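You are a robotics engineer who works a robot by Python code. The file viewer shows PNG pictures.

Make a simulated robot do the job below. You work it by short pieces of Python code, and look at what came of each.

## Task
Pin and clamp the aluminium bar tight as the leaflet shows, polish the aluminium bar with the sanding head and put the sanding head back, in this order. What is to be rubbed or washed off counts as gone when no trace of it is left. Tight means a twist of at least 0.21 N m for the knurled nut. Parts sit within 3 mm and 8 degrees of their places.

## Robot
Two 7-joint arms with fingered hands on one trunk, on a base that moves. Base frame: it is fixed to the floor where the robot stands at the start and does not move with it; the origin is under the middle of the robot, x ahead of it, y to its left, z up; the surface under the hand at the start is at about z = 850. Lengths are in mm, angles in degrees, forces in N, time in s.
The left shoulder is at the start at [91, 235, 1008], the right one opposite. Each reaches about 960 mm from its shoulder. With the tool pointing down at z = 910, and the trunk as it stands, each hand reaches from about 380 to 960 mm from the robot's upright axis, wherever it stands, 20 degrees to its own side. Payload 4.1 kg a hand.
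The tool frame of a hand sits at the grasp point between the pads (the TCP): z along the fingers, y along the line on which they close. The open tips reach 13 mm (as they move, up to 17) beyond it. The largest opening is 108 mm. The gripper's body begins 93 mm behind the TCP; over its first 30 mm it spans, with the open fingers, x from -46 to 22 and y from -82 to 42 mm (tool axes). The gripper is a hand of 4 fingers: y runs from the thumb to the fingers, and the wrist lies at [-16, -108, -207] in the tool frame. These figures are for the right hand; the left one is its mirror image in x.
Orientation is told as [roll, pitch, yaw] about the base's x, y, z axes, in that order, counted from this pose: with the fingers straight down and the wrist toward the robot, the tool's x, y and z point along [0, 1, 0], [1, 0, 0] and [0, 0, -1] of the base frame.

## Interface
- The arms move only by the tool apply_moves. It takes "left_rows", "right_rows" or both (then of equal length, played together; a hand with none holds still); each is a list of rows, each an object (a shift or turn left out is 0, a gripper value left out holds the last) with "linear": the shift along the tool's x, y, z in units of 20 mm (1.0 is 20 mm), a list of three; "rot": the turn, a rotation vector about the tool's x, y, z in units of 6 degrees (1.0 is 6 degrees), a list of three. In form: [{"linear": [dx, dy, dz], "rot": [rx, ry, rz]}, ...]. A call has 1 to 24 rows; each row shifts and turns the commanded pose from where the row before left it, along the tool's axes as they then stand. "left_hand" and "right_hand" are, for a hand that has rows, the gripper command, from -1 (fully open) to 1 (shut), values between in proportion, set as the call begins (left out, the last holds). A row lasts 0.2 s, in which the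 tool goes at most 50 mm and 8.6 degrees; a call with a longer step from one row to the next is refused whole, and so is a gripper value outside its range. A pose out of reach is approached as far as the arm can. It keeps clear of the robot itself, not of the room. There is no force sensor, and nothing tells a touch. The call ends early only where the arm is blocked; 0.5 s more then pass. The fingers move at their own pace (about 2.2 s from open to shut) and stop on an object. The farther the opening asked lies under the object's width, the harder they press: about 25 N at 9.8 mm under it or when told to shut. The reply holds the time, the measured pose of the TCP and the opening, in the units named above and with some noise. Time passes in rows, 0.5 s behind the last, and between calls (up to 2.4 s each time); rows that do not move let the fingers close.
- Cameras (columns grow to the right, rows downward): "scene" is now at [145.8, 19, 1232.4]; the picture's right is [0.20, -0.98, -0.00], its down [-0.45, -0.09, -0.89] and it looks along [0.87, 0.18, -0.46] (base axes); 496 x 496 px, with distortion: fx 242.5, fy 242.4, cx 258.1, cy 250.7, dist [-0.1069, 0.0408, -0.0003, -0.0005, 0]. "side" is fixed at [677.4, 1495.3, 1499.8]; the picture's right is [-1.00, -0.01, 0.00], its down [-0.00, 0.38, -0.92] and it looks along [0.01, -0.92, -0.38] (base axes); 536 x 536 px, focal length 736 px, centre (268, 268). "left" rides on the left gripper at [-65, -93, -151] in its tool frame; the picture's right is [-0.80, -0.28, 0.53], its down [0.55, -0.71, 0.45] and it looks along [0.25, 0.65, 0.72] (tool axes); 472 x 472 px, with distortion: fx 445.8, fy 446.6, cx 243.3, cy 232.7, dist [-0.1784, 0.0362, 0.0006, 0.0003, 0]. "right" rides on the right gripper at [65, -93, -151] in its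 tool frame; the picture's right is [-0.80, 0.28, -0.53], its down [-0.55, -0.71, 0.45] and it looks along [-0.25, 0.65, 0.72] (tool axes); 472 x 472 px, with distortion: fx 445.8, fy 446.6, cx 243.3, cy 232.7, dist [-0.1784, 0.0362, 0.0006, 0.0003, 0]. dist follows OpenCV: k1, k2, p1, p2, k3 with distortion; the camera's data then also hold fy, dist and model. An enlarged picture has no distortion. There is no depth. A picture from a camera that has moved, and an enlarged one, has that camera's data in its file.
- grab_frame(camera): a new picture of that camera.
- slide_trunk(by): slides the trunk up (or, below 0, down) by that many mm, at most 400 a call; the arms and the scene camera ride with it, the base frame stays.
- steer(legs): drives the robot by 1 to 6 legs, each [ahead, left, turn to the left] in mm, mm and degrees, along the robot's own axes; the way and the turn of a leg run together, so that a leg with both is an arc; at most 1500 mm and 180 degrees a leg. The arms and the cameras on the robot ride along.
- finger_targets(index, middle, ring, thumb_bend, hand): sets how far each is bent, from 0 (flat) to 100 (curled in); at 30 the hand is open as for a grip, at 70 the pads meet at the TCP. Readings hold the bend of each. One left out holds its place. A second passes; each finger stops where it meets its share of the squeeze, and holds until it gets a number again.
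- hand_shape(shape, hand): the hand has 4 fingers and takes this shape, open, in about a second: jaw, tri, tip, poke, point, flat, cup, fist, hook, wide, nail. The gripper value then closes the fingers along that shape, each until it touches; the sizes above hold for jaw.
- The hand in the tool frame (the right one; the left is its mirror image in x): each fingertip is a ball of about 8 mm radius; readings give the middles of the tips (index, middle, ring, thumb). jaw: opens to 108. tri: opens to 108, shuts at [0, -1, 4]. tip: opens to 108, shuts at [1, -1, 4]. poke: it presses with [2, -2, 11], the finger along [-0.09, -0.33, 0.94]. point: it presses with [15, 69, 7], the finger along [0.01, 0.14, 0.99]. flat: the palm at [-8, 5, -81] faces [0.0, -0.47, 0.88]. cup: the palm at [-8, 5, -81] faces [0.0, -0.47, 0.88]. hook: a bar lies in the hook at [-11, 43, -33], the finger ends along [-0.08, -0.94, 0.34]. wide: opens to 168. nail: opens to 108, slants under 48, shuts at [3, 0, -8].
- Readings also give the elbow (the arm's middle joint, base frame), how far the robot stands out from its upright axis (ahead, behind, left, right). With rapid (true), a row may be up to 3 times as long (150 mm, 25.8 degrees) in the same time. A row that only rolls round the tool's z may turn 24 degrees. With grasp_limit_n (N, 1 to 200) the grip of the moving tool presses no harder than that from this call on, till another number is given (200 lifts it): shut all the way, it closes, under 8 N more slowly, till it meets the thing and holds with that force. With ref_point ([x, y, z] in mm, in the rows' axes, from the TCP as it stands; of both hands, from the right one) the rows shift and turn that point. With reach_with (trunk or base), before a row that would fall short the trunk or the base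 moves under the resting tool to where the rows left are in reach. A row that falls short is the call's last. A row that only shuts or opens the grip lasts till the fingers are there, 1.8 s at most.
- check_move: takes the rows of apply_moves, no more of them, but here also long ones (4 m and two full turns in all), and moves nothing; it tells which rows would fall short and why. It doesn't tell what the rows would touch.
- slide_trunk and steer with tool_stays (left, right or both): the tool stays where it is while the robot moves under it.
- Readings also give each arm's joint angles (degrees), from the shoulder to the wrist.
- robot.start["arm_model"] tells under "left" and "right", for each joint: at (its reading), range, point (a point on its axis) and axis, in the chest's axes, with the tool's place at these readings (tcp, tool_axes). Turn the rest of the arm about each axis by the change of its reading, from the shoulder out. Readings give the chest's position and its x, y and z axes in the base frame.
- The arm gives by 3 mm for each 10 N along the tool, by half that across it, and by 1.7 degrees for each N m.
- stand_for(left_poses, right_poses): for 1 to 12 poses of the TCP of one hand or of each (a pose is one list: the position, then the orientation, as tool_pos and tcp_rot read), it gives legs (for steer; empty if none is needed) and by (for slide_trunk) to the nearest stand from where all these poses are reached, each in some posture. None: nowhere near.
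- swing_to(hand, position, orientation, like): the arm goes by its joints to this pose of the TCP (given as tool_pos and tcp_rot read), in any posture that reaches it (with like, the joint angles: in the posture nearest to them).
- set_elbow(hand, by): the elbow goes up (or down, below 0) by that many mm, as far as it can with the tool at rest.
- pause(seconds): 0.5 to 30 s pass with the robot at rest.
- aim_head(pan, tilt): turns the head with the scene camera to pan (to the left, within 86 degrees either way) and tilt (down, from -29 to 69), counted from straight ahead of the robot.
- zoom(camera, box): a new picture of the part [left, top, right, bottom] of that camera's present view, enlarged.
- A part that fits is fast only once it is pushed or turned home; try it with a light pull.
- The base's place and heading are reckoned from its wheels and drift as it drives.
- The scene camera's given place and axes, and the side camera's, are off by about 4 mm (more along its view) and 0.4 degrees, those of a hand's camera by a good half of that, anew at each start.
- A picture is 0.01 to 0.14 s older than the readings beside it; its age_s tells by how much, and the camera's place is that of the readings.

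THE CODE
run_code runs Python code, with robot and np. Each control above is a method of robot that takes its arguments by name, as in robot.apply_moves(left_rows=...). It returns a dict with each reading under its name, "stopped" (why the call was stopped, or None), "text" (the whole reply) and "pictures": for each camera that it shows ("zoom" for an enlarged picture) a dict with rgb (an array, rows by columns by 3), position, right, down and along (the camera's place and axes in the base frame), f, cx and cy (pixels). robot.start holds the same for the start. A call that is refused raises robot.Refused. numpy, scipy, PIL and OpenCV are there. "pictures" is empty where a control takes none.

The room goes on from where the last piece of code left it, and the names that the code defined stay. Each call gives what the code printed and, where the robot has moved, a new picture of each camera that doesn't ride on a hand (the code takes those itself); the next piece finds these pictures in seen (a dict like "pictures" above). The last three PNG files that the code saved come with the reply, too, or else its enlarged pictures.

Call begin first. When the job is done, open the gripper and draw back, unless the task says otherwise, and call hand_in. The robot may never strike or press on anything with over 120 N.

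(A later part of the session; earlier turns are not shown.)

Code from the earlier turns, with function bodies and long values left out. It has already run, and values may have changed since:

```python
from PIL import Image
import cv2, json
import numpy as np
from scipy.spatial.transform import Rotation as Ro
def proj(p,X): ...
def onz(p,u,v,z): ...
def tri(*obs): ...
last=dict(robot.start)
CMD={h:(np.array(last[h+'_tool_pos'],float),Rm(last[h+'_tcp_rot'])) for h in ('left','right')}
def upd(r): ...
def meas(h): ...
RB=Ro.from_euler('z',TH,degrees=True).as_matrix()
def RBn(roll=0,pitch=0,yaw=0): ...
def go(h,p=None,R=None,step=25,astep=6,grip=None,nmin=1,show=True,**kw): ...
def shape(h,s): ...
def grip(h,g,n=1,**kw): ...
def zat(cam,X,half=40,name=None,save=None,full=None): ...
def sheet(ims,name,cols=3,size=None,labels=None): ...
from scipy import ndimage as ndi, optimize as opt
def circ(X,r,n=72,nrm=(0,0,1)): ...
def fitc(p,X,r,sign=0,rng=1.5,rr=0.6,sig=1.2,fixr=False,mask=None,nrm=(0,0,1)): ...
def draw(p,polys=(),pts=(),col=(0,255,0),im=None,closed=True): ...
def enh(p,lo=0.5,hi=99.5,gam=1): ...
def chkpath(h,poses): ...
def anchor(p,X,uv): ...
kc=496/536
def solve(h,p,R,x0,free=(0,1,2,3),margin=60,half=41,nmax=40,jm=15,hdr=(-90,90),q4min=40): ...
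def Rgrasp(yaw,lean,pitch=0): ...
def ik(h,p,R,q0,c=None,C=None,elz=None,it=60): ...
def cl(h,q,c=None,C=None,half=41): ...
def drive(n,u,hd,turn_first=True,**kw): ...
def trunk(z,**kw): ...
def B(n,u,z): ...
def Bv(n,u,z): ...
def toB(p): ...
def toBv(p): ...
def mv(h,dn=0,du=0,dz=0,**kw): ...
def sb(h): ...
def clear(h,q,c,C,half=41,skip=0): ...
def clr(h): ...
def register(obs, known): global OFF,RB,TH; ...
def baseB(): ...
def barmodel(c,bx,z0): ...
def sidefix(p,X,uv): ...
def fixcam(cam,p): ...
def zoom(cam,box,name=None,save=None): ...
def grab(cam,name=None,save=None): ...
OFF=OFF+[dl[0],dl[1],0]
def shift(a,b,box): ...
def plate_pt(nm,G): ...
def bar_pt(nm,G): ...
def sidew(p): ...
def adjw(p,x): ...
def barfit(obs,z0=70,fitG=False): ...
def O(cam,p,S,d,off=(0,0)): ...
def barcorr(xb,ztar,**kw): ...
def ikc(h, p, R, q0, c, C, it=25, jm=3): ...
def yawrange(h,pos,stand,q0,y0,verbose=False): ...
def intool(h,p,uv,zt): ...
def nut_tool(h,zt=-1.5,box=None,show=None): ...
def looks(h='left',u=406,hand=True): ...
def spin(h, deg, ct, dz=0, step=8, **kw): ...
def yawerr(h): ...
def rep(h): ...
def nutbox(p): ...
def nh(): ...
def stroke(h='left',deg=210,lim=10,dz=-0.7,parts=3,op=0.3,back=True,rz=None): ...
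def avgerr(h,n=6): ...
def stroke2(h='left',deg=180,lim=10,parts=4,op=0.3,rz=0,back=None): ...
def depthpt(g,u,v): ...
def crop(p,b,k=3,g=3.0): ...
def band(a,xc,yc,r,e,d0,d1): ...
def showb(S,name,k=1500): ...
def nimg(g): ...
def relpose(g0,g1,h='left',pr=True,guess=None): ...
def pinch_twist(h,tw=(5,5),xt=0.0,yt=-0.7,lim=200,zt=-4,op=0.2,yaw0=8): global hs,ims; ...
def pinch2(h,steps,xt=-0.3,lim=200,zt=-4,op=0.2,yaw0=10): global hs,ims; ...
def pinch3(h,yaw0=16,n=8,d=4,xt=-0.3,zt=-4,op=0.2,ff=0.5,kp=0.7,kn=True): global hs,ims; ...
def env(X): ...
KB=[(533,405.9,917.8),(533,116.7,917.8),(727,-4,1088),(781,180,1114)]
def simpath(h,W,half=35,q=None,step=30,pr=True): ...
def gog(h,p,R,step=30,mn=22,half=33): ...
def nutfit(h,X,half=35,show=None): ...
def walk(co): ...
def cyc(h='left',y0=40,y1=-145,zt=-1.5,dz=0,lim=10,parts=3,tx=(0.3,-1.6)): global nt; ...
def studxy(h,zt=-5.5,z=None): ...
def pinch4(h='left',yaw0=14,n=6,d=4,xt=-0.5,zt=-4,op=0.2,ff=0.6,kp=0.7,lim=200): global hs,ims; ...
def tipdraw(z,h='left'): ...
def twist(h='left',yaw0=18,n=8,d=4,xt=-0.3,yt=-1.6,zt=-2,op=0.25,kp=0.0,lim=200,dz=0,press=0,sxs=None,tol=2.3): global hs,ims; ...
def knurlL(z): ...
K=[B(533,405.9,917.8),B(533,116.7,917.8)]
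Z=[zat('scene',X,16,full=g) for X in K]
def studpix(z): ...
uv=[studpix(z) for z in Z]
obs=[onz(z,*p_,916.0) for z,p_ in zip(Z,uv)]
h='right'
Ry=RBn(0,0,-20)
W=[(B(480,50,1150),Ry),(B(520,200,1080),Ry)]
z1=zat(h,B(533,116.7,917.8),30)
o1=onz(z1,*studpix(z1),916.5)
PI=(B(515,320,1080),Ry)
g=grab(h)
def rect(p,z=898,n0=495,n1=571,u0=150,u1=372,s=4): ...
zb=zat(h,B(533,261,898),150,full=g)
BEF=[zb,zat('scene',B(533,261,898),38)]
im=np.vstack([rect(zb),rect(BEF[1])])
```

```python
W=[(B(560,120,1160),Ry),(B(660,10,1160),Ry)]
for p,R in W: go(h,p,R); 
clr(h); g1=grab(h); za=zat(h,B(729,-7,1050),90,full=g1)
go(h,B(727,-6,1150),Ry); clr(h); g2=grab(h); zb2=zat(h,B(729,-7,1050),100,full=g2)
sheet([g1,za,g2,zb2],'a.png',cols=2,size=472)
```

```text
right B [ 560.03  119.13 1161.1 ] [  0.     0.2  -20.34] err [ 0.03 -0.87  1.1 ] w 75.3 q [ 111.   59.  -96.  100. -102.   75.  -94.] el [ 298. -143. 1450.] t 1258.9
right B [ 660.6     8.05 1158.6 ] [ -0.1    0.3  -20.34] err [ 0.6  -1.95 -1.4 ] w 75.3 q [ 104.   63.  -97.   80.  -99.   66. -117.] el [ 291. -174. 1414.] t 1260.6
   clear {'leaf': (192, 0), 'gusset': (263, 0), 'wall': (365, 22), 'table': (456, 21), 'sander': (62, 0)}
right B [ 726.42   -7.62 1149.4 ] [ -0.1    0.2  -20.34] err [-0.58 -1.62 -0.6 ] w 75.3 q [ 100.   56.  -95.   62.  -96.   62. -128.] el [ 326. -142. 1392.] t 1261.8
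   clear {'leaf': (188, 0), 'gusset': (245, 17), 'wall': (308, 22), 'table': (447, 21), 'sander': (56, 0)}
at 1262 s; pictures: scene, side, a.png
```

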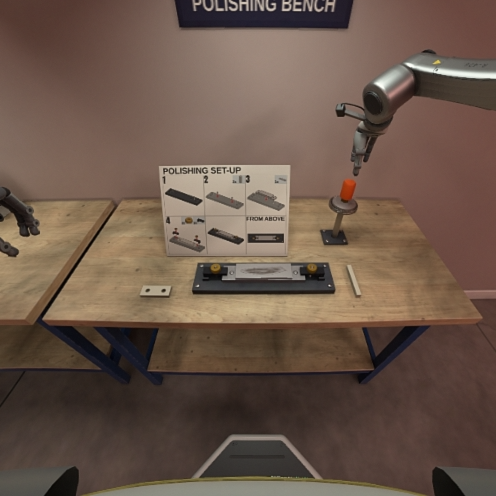

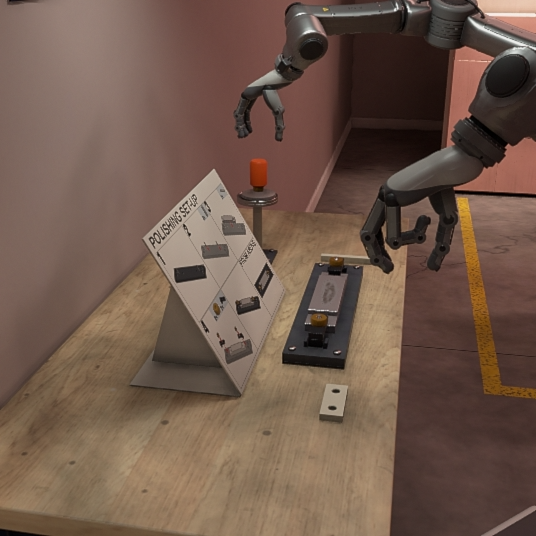

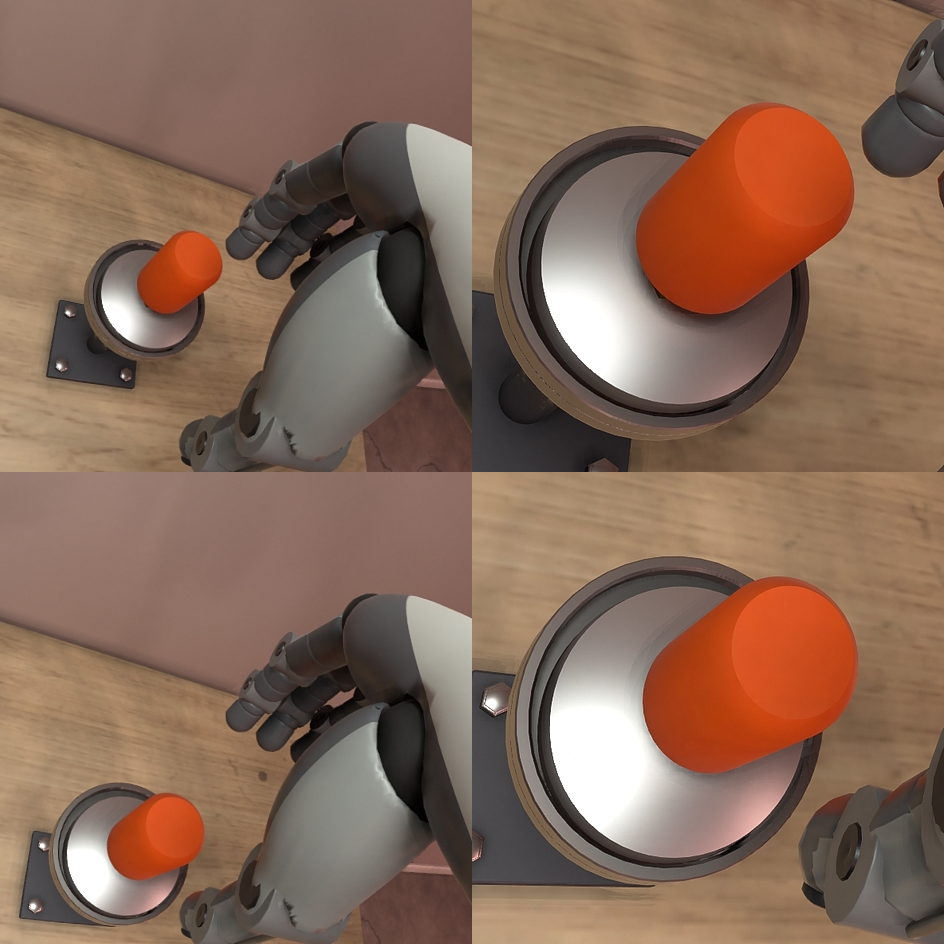

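```python
Xt,e=tri((za,790-472,165),(zb2,792-472,652-472)); print('top',toB(Xt),e)
out={}
for nm,z_,r_ in (('top',1088,15.7),('disc',1009,37.5),('rim_out',1004,46.5)):
    for i,zz in enumerate((za,zb2)):
        c_,r2,s_=fitc(zz,np.r_[Xt[:2],z_],r_,rng=5); print(nm,i,toB(c_),round(r2,1),round(s_,2)); out[nm,i]=(c_,r2)
sz=zoom('side',[233,153,283,213]) if False else zoom('side',[228,150,288,210])
sheet([draw(zz,[circ(*out[nm,i]) for nm in ('top','disc','rim_out')]) for i,zz in enumerate((za,zb2))],'a.png',cols=2,size=600)
Image.fromarray(cv2.resize(enh(zoom('side',[236,178,280,222]),gam=0.7),None,fx=1.8,fy=1.8)).save('b.png')
```

```text
top [ 730.7    -8.4  1091.59] [0.01 0.01]
top 0 [ 733.03  -11.12 1088.  ] 16.3 0.52
top 1 [ 732.34  -10.5  1088.  ] 16.3 0.53
disc 0 [ 727.99   -5.44 1009.  ] 38.1 0.53
disc 1 [ 728.46   -5.44 1009.  ] 38.1 0.55
rim_out 0 [ 736.24  -11.11 1004.  ] 45.9 0.66
rim_out 1 [ 735.82  -10.66 1004.  ] 45.9 0.69
at 1262 s; pictures: a.png, b.png
```

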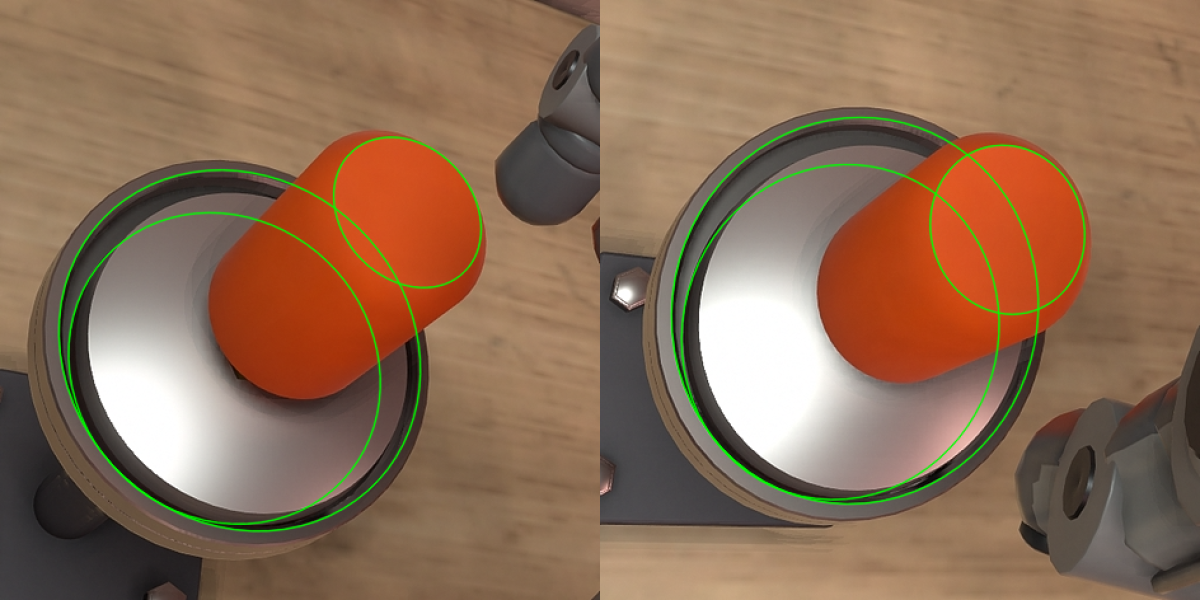

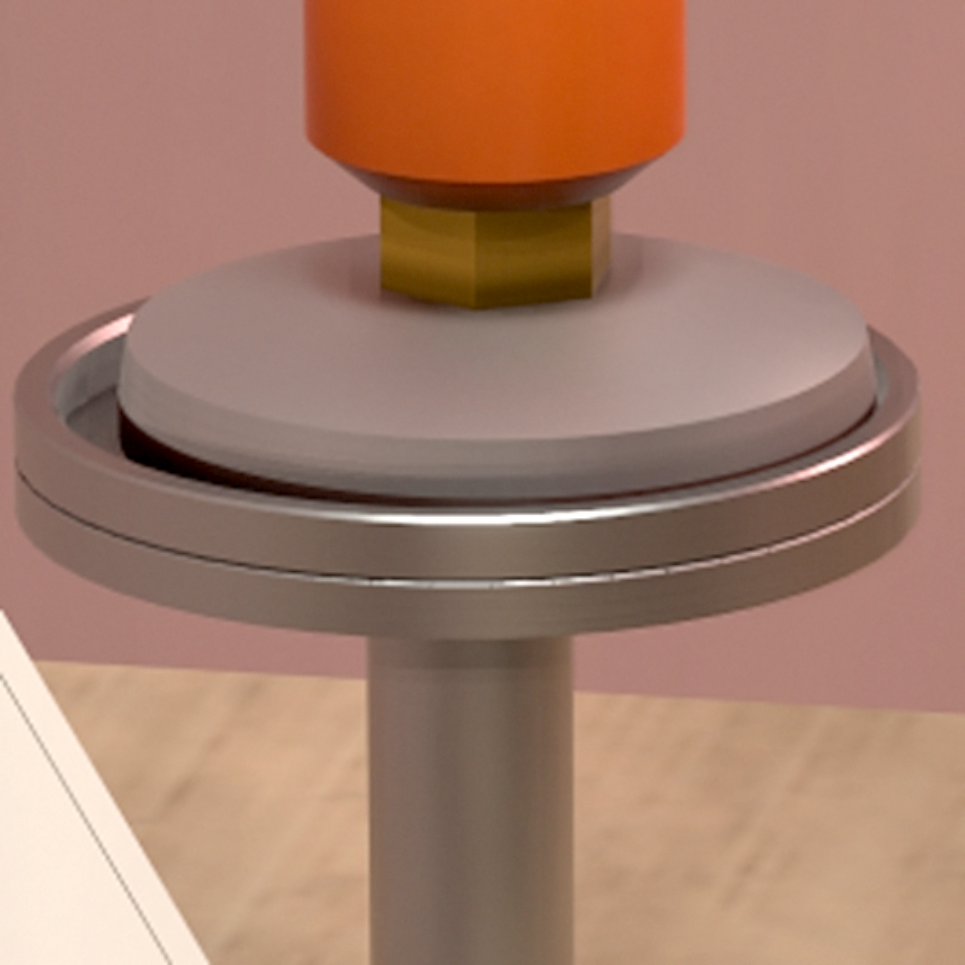

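```python
def fitr(p,X,r,rng=3):
    best=None
    for dr in (-1,0,1):
        c_,r2,s_=fitc(p,X,r+dr,rng=rng,rr=0.5)
        if best is None or s_>best[2]: best=(c_,r2,s_)
    return best
out={}
for nm,X,r_ in (('top',B(732,-10,1089),16.3),('disc',B(732.5,-10,1009.3),39),('rim_out',B(735.5,-10.5,1003.5),48.5)):
    for i,zz in enumerate((za,zb2)):
        c_,r2,s_=fitr(zz,X,r_,2.0); print(nm,i,toB(c_),round(r2,1),round(s_,2)); out[nm,i]=(c_,r2)
sheet([draw(zz,[circ(*out[nm,i]) for nm in ('top','disc','rim_out')]) for i,zz in enumerate((za,zb2))],'a.png',cols=2,size=600)
SAND0=[zoom('side',[228,150,288,210]),zat('scene',B(730,-8,1035),26)]
go(h,B(732,-8,1105),Ry,step=15)
sheet([zoom('side',[218,115,298,195]),zat('scene',B(731,-9,1090),26),zoom(h,[110,220,310,420])],'b.png',cols=3,size=450)
```

```text
top 0 [ 732.42  -10.66 1089.  ] 16.4 0.53
top 1 [ 732.2   -10.48 1089.  ] 16.7 0.55
disc 0 [ 732.93  -10.68 1009.3 ] 40.0 0.88
disc 1 [ 732.3   -10.25 1009.3 ] 40.0 0.86
rim_out 0 [ 737.97  -12.19 1003.5 ] 47.4 0.59
rim_out 1 [ 735.91  -10.79 1003.5 ] 48.9 0.64
right B [ 731.63   -9.76 1103.8 ] [  0.     0.1  -20.34] err [-0.37 -1.76 -1.2 ] w 75.3 q [  97.   55.  -96.   62.  -98.   59. -126.] el [ 332. -144. 1368.] t 1263.2
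at 1263 s; pictures: scene, side, a.png, b.png
```

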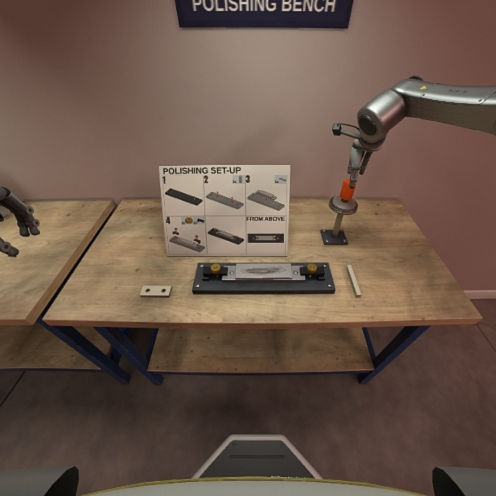

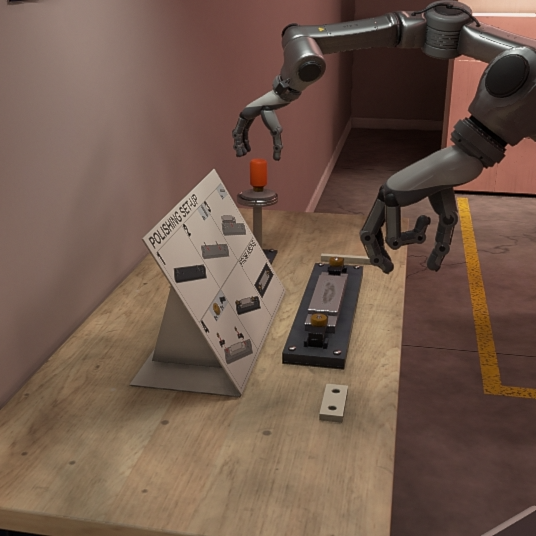

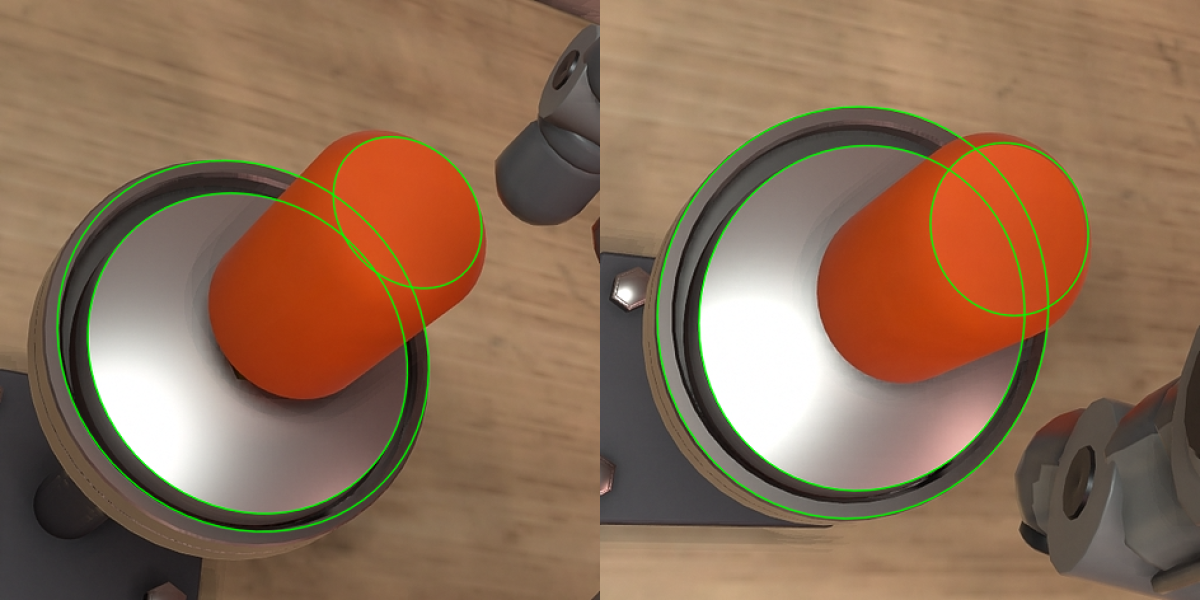

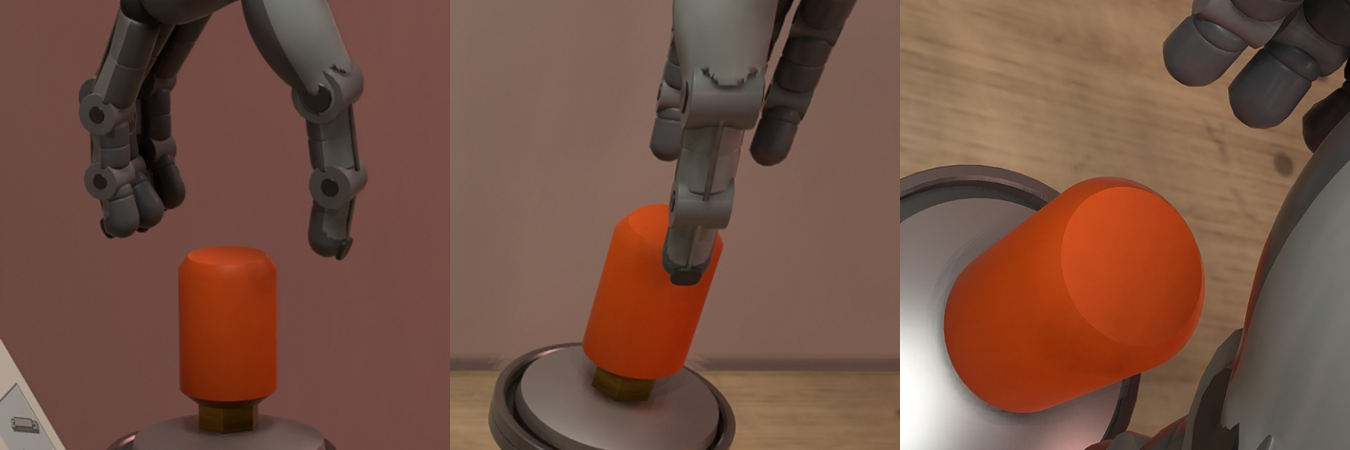

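```python
mv(h,0.6,-0.3,0,show=False)
go(h,CMD[h][0]+[0,0,-40],step=12); go(h,CMD[h][0]+[0,0,-34],step=10); grip(h,-0.05); clr(h)
def slook(X=B(731,-9,1045)): return [zoom('side',[218,135,298,215]),zat('scene',X,26),zoom(h,[110,190,340,420])]
sheet(slook(),'a.png',cols=3,size=520)
```

```text
right B [ 732.59   -9.98 1065.5 ] [  0.     0.1  -20.44] err [-0.01 -1.68  0.5 ] w 75.3 q [  95.   54.  -98.   63.  -99.   55. -124.] el [ 337. -140. 1352.] t 1265.6
right B [ 731.47   -9.48 1031.5 ] [  0.     0.1  -20.34] err [-1.13 -1.18  0.5 ] w 75.3 q [  92.   53.  -99.   63. -101.   53. -122.] el [ 344. -140. 1338.] t 1266.8
grip -0.05 w 57.0 [[9.2, 35.5, 5.0], [-10.1, 36.1, 3.7], [-27.9, 37.2, 0.3], [-3.7, -35.4, 2.7]] [49.0, 49.0, 49.0, 50.0]
   clear {'leaf': (148, 17), 'gusset': (198, 17), 'wall': (297, 22), 'table': (327, 21), 'sander': (9, 9)}
at 1268 s; pictures: scene, side, a.png
```

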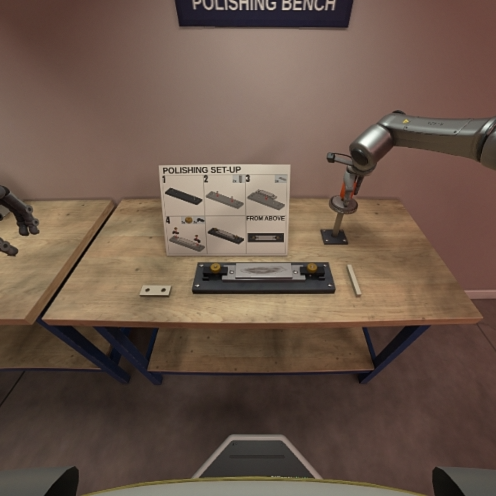

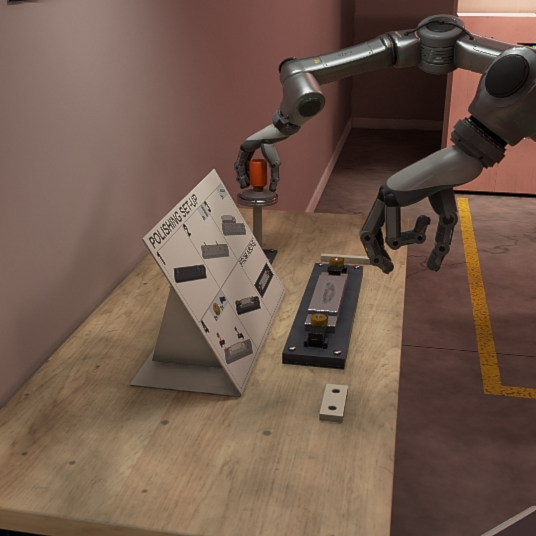

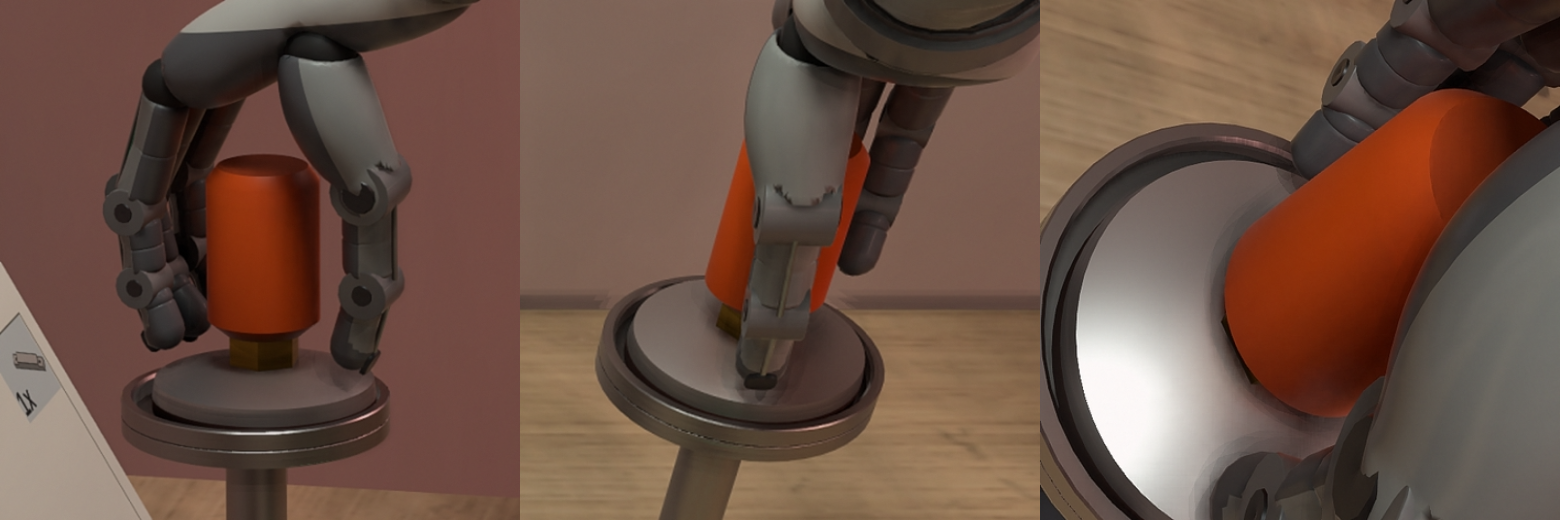

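```python
Rg=CMD[h][1]@Ro.from_euler('x',-3,degrees=True).as_matrix()
go(h,CMD[h][0]+Bv(0.5,0,-3),Rg,step=3,astep=1.5)
grip(h,0.12,grasp_limit_n=8); L1=slook()
grip(h,1,grasp_limit_n=8); grip(h,1,n=4); sb(h); L2=slook()
sheet(L1+L2,'a.png',cols=3,size=500)
```

```text
right B [ 731.61  -10.68 1028.4 ] [  0.    -3.   -19.84] err [-1.49 -2.38  0.4 ] w 57.0 q [  93.   53. -100.   65. -105.   51. -117.] el [ 338. -142. 1339.] t 1268.7
grip 0.12 w 46.8 [[7.4, 29.6, 3.9], [-9.8, 31.0, 4.3], [-28.2, 32.9, 0.1], [-2.8, -29.8, 2.5]] [54.0, 53.0, 52.0, 52.0]
grip 1 w 23.5 [[8.7, 20.5, 4.1], [-8.6, 18.8, 4.6], [-27.0, 12.6, 1.2], [-1.9, -25.6, 4.6]] [60.0, 61.0, 66.0, 60.0]
grip 1 w 21.8 [[7.9, 20.0, 3.9], [-10.2, 15.9, 4.9], [-27.0, 12.2, 0.6], [-2.7, -24.0, 2.8]] [61.0, 63.0, 67.0, 59.0]
right B [ 731.45  -10.91 1032.6 ] [ -0.    -2.8  -19.84] err [-1.65 -2.61  4.6 ] w 21.8 q [  93.   53. -100.   65. -104.   51. -118.] el [ 339. -143. 1343.] t 1272.4
at 1272 s; pictures: scene, side, a.png
```

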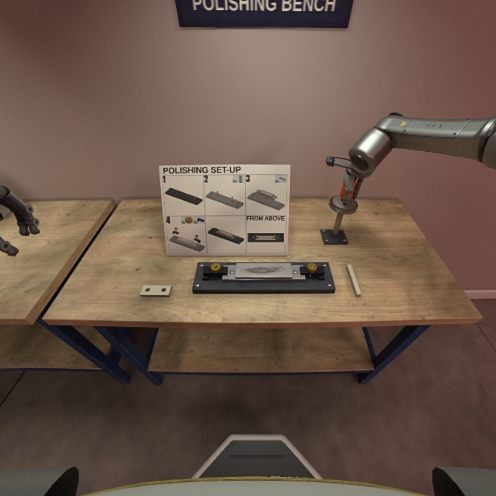

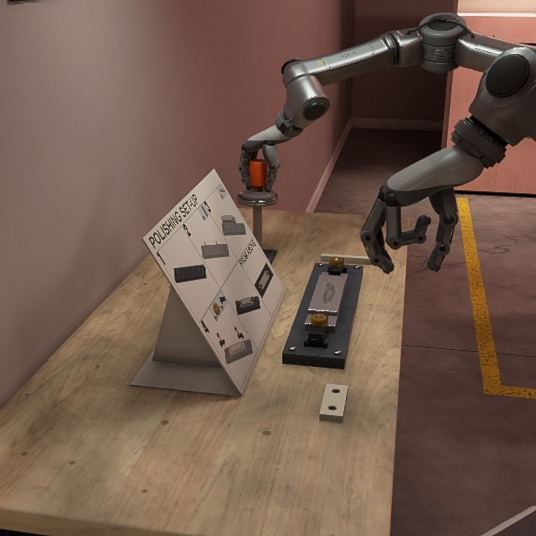

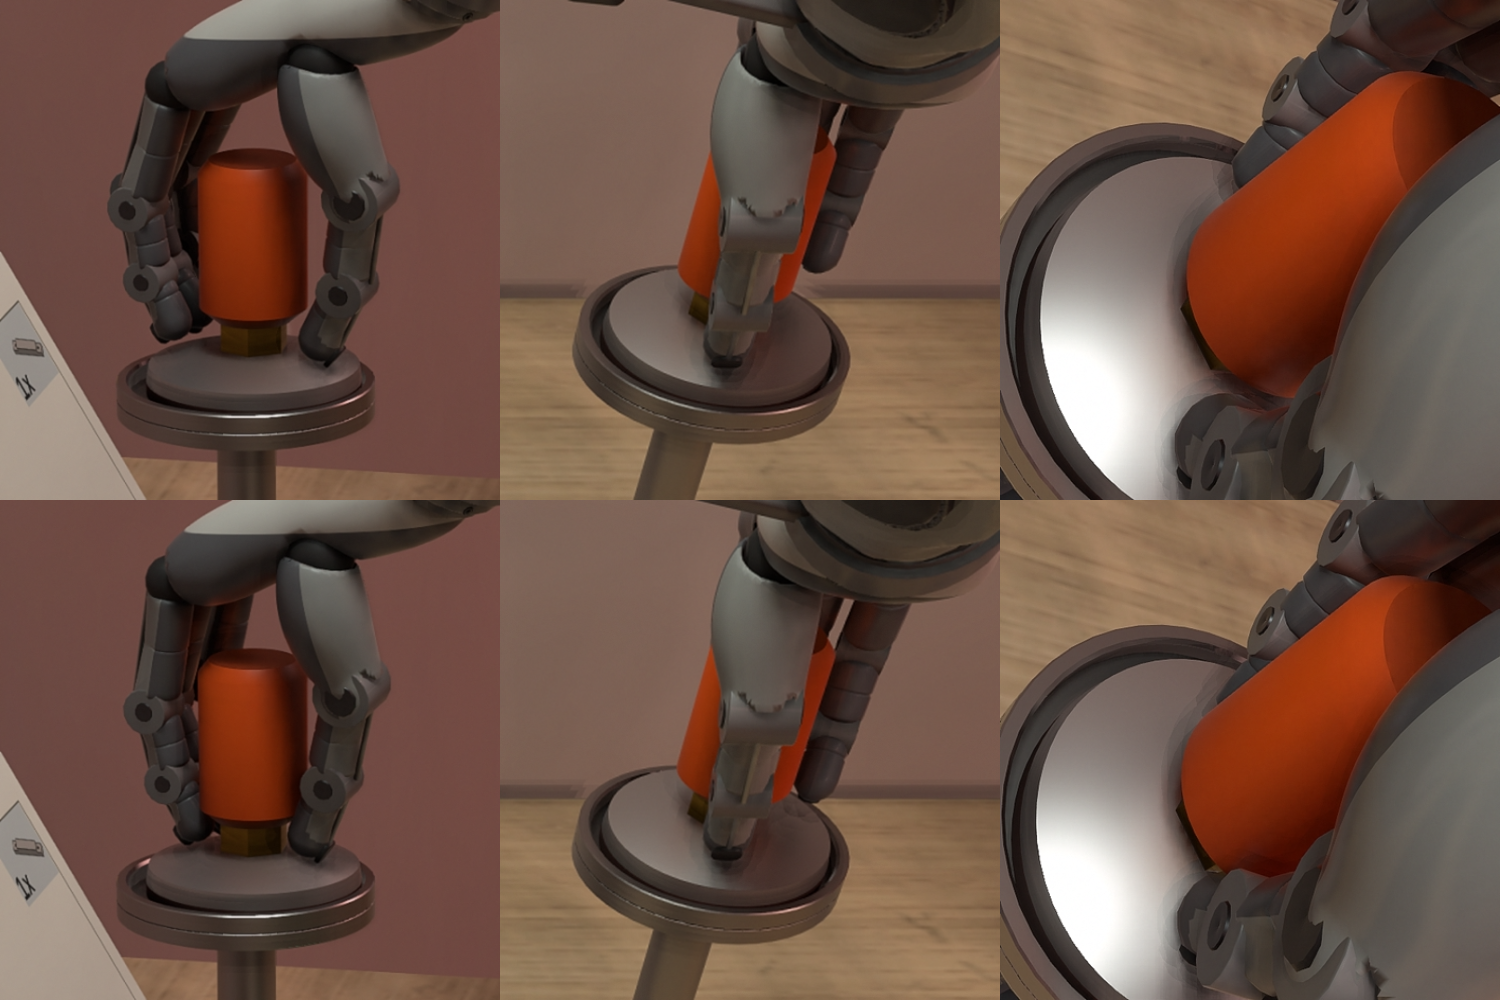

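```python
mv(h,0,0,3.5,step=2)
grip(h,1,grasp_limit_n=200); grip(h,1,n=4); sb(h); L1=slook(); PICK=(CMD[h][0].copy(),CMD[h][1].copy(),meas(h)[0].copy())
mv(h,0,0,10,step=3); mv(h,0,0,20,step=6); grip(h,1); L2=[zoom('side',[218,125,298,205]),zat('scene',B(731,-9,1060),26),zoom(h,[110,190,340,420])]
sheet(L1+L2,'a.png',cols=3,size=500)
```

```text
right B [ 731.49  -11.11 1032.7 ] [ -0.1   -2.9  -19.84] err [-1.61 -2.81  1.2 ] w 21.8 q [  93.   54. -100.   66. -105.   51. -118.] el [ 338. -142. 1343.] t 1273.3
grip 1 w 20.9 [[9.8, 20.0, 3.8], [-10.9, 14.3, 4.4], [-27.0, 12.2, 0.6], [-0.2, -21.0, 2.5]] [61.0, 66.0, 67.0, 60.0]
grip 1 w 20.2 [[9.8, 20.0, 3.8], [-9.5, 14.4, 3.8], [-27.0, 12.2, 0.6], [-0.2, -21.0, 2.5]] [61.0, 65.0, 67.0, 60.0]
right B [ 731.92  -10.72 1030.2 ] [ -0.2   -2.7  -19.84] err [-1.18 -2.42 -1.3 ] w 20.2 q [  93.   54. -100.   65. -105.   52. -118.] el [ 339. -145. 1346.] t 1275.3
right B [ 733.16  -10.27 1041.9 ] [ -0.    -2.8  -19.84] err [ 0.06 -1.97  0.4 ] w 19.7 q [  94.   54. -100.   66. -104.   52. -118.] el [ 339. -144. 1348.] t 1276.6
right B [ 734.14   -9.57 1062.2 ] [ -0.    -2.8  -19.84] err [ 1.04 -1.27  0.7 ] w 20.6 q [  95.   55.  -99.   66. -103.   54. -120.] el [ 336. -146. 1359.] t 1277.9
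grip 1 w 20.6 [[9.7, 20.4, 3.9], [-9.1, 15.2, 3.9], [-27.0, 12.2, 0.6], [-0.2, -21.0, 2.5]] [62.0, 65.0, 67.0, 60.0]
at 1279 s; pictures: scene, side, a.png
```

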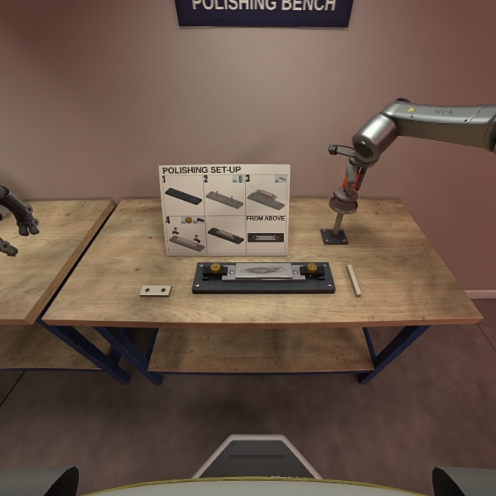

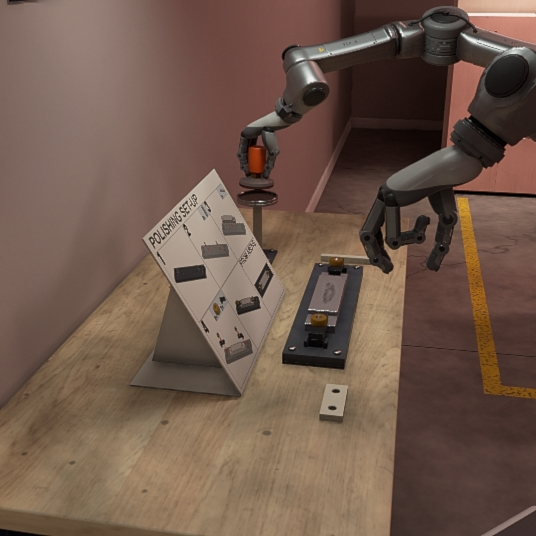

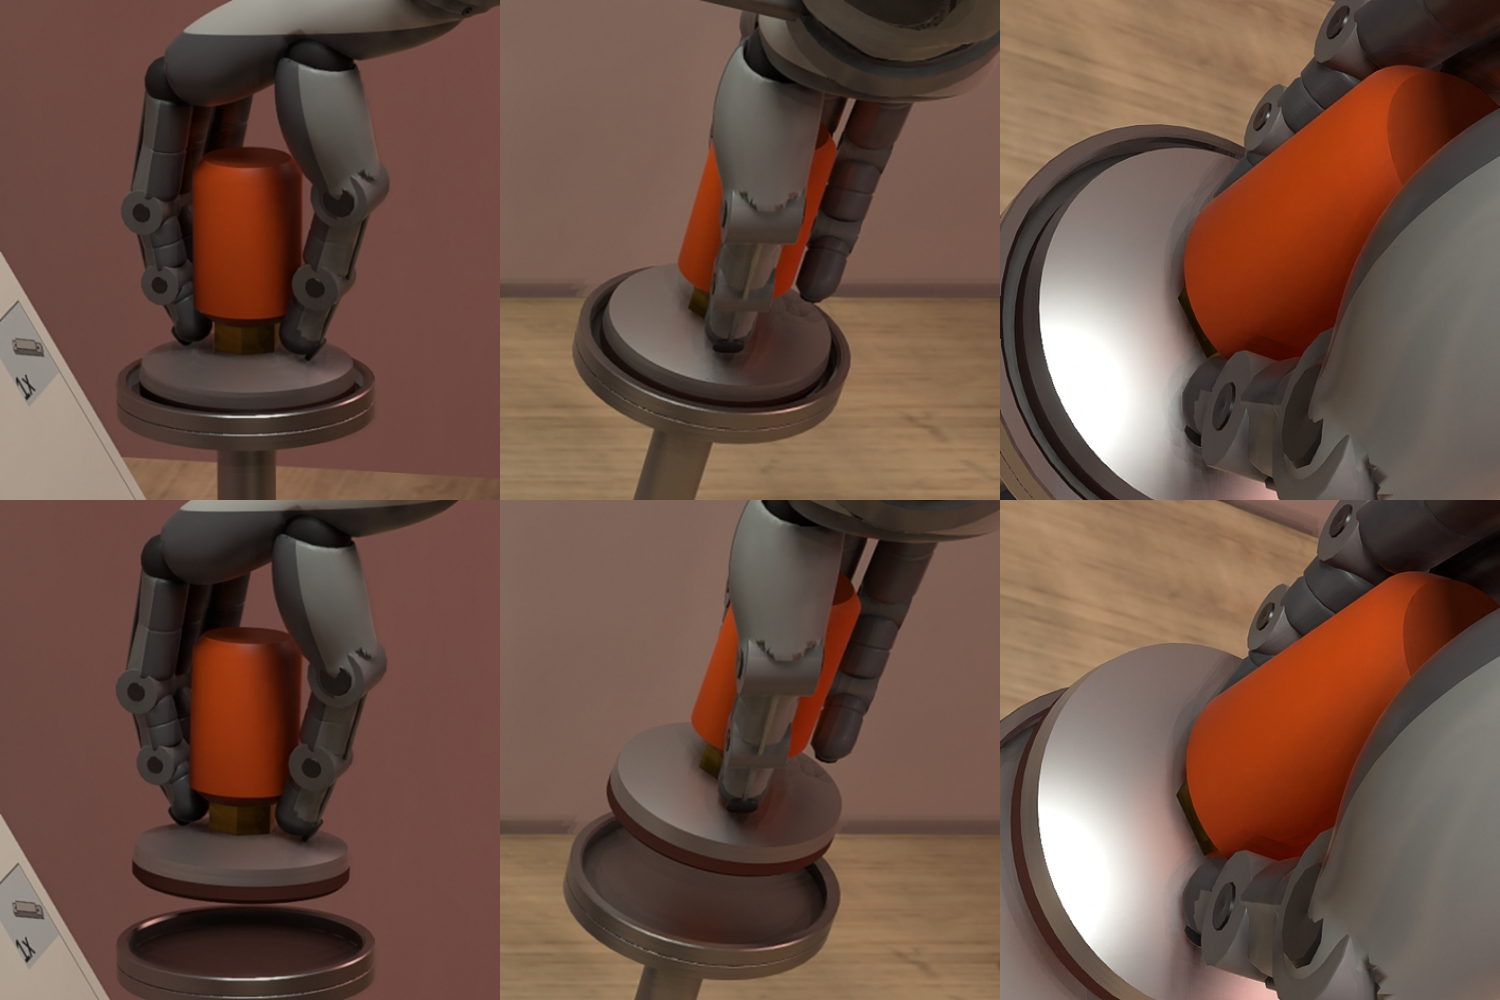

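```python
Rg=CMD[h][1].copy()
W=[(B(690,10,1075),Rg),(B(560,90,1065),Rg),(B(533,230,1010),Rg),(B(533,261,975),Rg)]
chkpath(h,W); simpath(h,W,half=24)
for p,R in W: r=go(h,p,R,step=16); 
clr(h); grip(h,1)
S=zoom('side',[289,232,369,312]); Cn=zat('scene',B(533,261,950),36); H=zoom(h,[110,190,340,420])
sheet([S,Cn,H],'a.png',cols=3,size=536)
```

```text
every row is in reach
right fingertips at the last pose, as now bent (base frame): [[587.0, 152.0, 972.0], [573.0, 139.0, 972.0], [562.0, 126.0, 975.0], [547.0, 165.0, 971.0]]
[ 690.   10. 1075.] e 0.0 [  98   58  -99   77 -107   58 -111] el [ 321. -158. 1375.] (-18, 'sander', 0, 1)
[ 560.   90. 1065.] e 0.0 [ 102   59  -98  106 -115   71  -85] el [ 311. -159. 1399.] (17, 'sander', 3, 1)
[ 533.  230. 1010.] e 0.0 [ 101   38  -98  101 -117   78  -69] el [ 376.  -34. 1369.] (128, 'sander', 6, 1)
[533. 261. 975.] e 0.0 [ 100   31  -99   97 -119   77  -66] el [ 387.    3. 1348.] (113, 'leaf', 0, 2)
right B [ 687.99    8.11 1076.  ] [  0.1   -2.9  -19.74] err [-2.01 -1.89  1.  ] w 20.6 q [  99.   59. -100.   78. -107.   57. -111.] el [ 320. -162. 1379.] t 1279.9
right B [ 558.88   90.07 1065.7 ] [ -0.    -2.9  -19.94] err [-1.12  0.07  0.7 ] w 20.2 q [ 104.   60. -101.  106. -115.   70.  -84.] el [ 311. -155. 1412.] t 1282.4
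right B [ 533.35  228.54 1008.2 ] [  0.    -2.8  -19.94] err [ 0.35 -1.46 -1.8 ] w 20.2 q [ 102.   38.  -99.  102. -117.   77.  -68.] el [ 372.  -36. 1377.] t 1284.9
right B [534.02 259.54 975.2 ] [ -0.2   -2.8  -19.94] err [ 1.02 -1.46  0.2 ] w 20.2 q [ 100.   32.  -99.   98. -119.   78.  -66.] el [ 387.   -6. 1350.] t 1286.0
   clear {'leaf': (103, 0), 'gusset': (104, 0), 'wall': (481, 22), 'table': (265, 21), 'sander': (211, 7)}
grip 1 w 20.2 [[7.9, 20.4, 4.2], [-9.1, 14.6, 5.1], [-27.0, 12.2, 0.6], [-0.2, -21.0, 2.5]] [62.0, 65.0, 67.0, 60.0]
at 1287 s; pictures: scene, side, a.png
```

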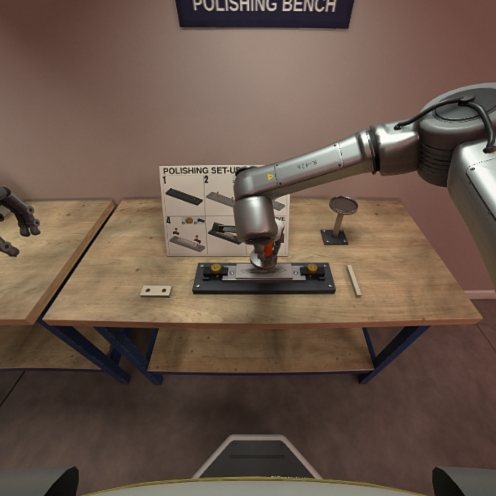

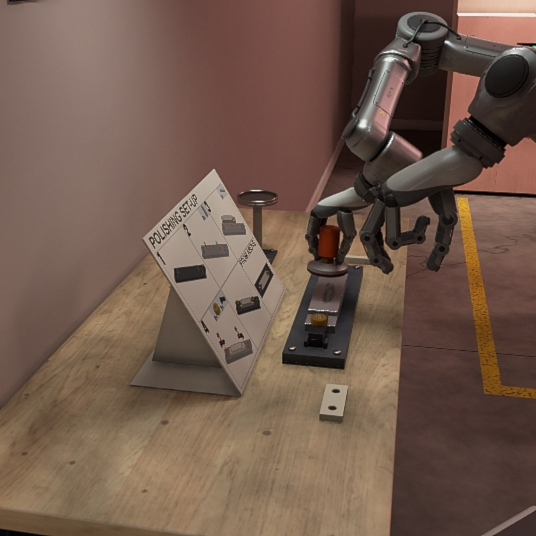

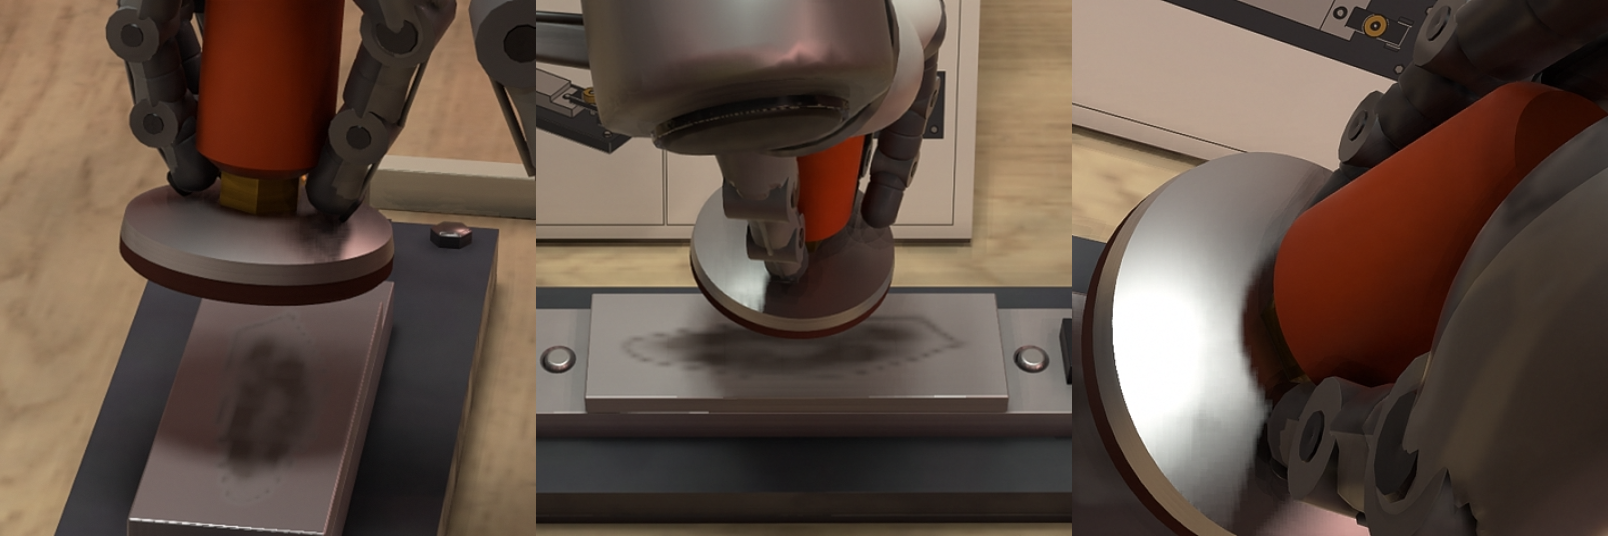

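```python
def fitdisc(pics,X,r=41.2,n0=(0,0),masks=None,rfree=False):
    # fit the boundary between the grey backing and the dark red pad (near half only)
    ims_=[ndi.gaussian_filter(np.log(np.asarray(p['rgb']).astype(float)[...,1]+6),1.0) for p in pics]
    def nrm(x): v=Bv(np.tan(np.radians(x[3])),np.tan(np.radians(x[4])),1); return v/np.linalg.norm(v)
    def sc(x,d=0.9):
        c=X+Bv(*x[:3]); n_=nrm(x); s=0
        for p,im in zip(pics,ims_):
            Cc=circ(c,r,nrm=n_); v=np.array(p['position'])-c; v-=n_*(v@n_); m=((Cc-c)@v)/(r*np.linalg.norm(v))>0.25
            a=proj(p,Cc[m]+n_*d); b=proj(p,Cc[m]-n_*d)
            s+=np.mean(np.clip(ndi.map_coordinates(im,a.T[::-1],order=1,mode='nearest')-ndi.map_coordinates(im,b.T[::-1],order=1,mode='nearest'),0,0.9))
        return -s
    best=None; rs=np.random.RandomState(0)
    for i in range(25):
        x0=np.r_[rs.randn(3)*1.5,np.array(n0)+rs.randn(2)*2]; o=opt.minimize(lambda x:sc(x,2.0),x0,method='Nelder-Mead',options={'initial_simplex':np.vstack([x0,x0+1.5*np.eye(5)]),'maxfev':300})
        o=opt.minimize(sc,o.x,method='Nelder-Mead',options={'initial_simplex':np.vstack([o.x,o.x+0.6*np.eye(5)]),'maxfev':400})
        if best is None or o.fun<best.fun: best=o
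    return X+Bv(*best.x[:3]),nrm(best.x),best.x[3:],-best.fun/len(pics)
Sa=anchor(sidew(S),B(533+27.5,261.3+85,898),(130,519)); Ca=anchor(Cn,B(533-27.5,261.3+85,898),((586-536)*kc,396*kc))
t,R=meas(h); X0=t+[0,0,-28]
res=[]
for nm,pp in (('side',[Sa]),('scene',[Ca]),('hand',[H]),('side+scene',[Sa,Ca])):
    c_,n_,tl,s_=fitdisc(pp,X0); res.append((c_,n_)); print(nm,toB(c_),'tilt (top to +n, +u)',np.round(tl,1),'score %.2f'%s_)
c_,n_=res[-1]
def toolwire(c,n): return [circ(c,41.2,nrm=n),circ(c-8.3*n,41.2,nrm=n),circ(c+29.5*n,20.3,nrm=n),circ(c+83*n,20.3,nrm=n)]
barw=[np.array([B(533+a*27.5,261.3+b*85,898) for a,b in ((1,1),(1,-1),(-1,-1),(-1,1))])]
sheet([draw(Sa,toolwire(c_,n_)+barw),draw(Ca,toolwire(c_,n_)+barw),draw(H,toolwire(c_,n_))],'a.png',cols=3,size=536)
```

```text
side [543.38 190.23 920.86] tilt (top to +n, +u) [ 0.1 -3.7] score 0.90
scene [576.87 263.77 897.69] tilt (top to +n, +u) [ 7.3 -5.7] score 0.83
hand [538.36 260.6  934.02] tilt (top to +n, +u) [  3.9 -15.8] score 0.66
side+scene [535.71 264.18 952.44] tilt (top to +n, +u) [-1.7 -5.2] score 0.75
at 1287 s; pictures: a.png
```

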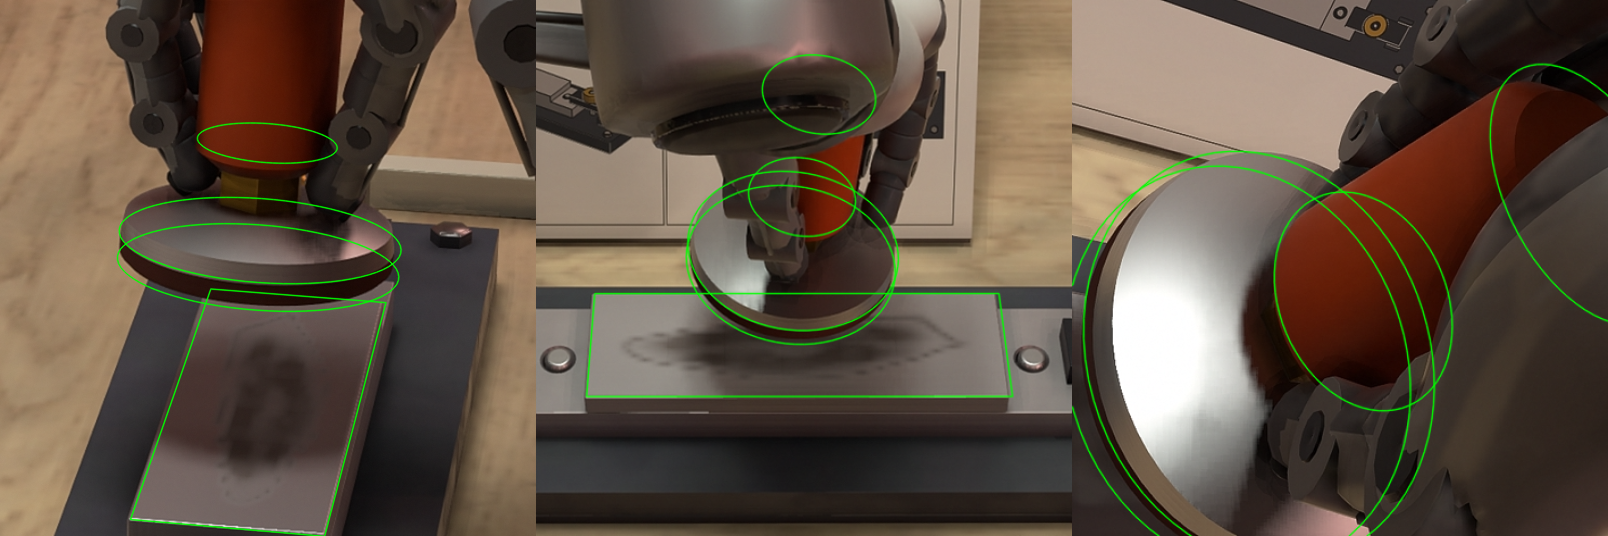

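```python
h='right'; upd(robot.pause(seconds=0.5)); sb(h); print(last['right_fingertips'])
def fit2(r=40.0,guess=None):
    global S,Cn,Sa,Ca
    S=zoom('side',[289,232,369,312]); Cn=zat('scene',B(533,261,950),36)
    Sa=anchor(sidew(S),B(533+27.5,261.3+85,898),(130,519))
    return S,Cn
c_,n_,tl,s_=fitdisc([Sa,Ca],meas(h)[0]+[0,0,-24],r=40.0,n0=(-1,-4)); print(toB(c_),np.round(tl,1),round(s_,2))
def toolwire(c,n): return [circ(c,40,nrm=n),circ(c-7*n,40,nrm=n),circ(c+28.5*n,20.3,nrm=n),circ(c+82*n,20.3,nrm=n)]
A1=[draw(Sa,toolwire(c_,n_)),draw(Ca,toolwire(c_,n_))]
mv(h,-1.5,-1,-28,step=7)
sheet(A1+[zoom('side',[289,240,369,320]),zat('scene',B(533,261,915),30)],'a.png',cols=2,size=536)
```

```text
right B [533.88 259.21 975.3 ] [ -0.1   -2.8  -19.94] err [ 0.88 -1.79  0.3 ] w 20.2 q [ 100.   32.  -99.   98. -119.   78.  -66.] el [ 387.   -6. 1350.] t 1287.2
[[7.9, 20.4, 4.2], [-9.1, 14.6, 5.1], [-27.0, 12.2, 0.6], [-0.2, -21.0, 2.5]]
[534.26 264.55 951.54] [ 0.1 -5.2] 0.79
right B [531.3 258.3 948.8] [ -0.1   -2.8  -19.94] err [-0.2 -1.7  1.8] w 20.1 q [  97.   30. -100.   97. -122.   77.  -64.] el [ 388.    1. 1331.] t 1288.7
at 1289 s; pictures: scene, side, a.png
```

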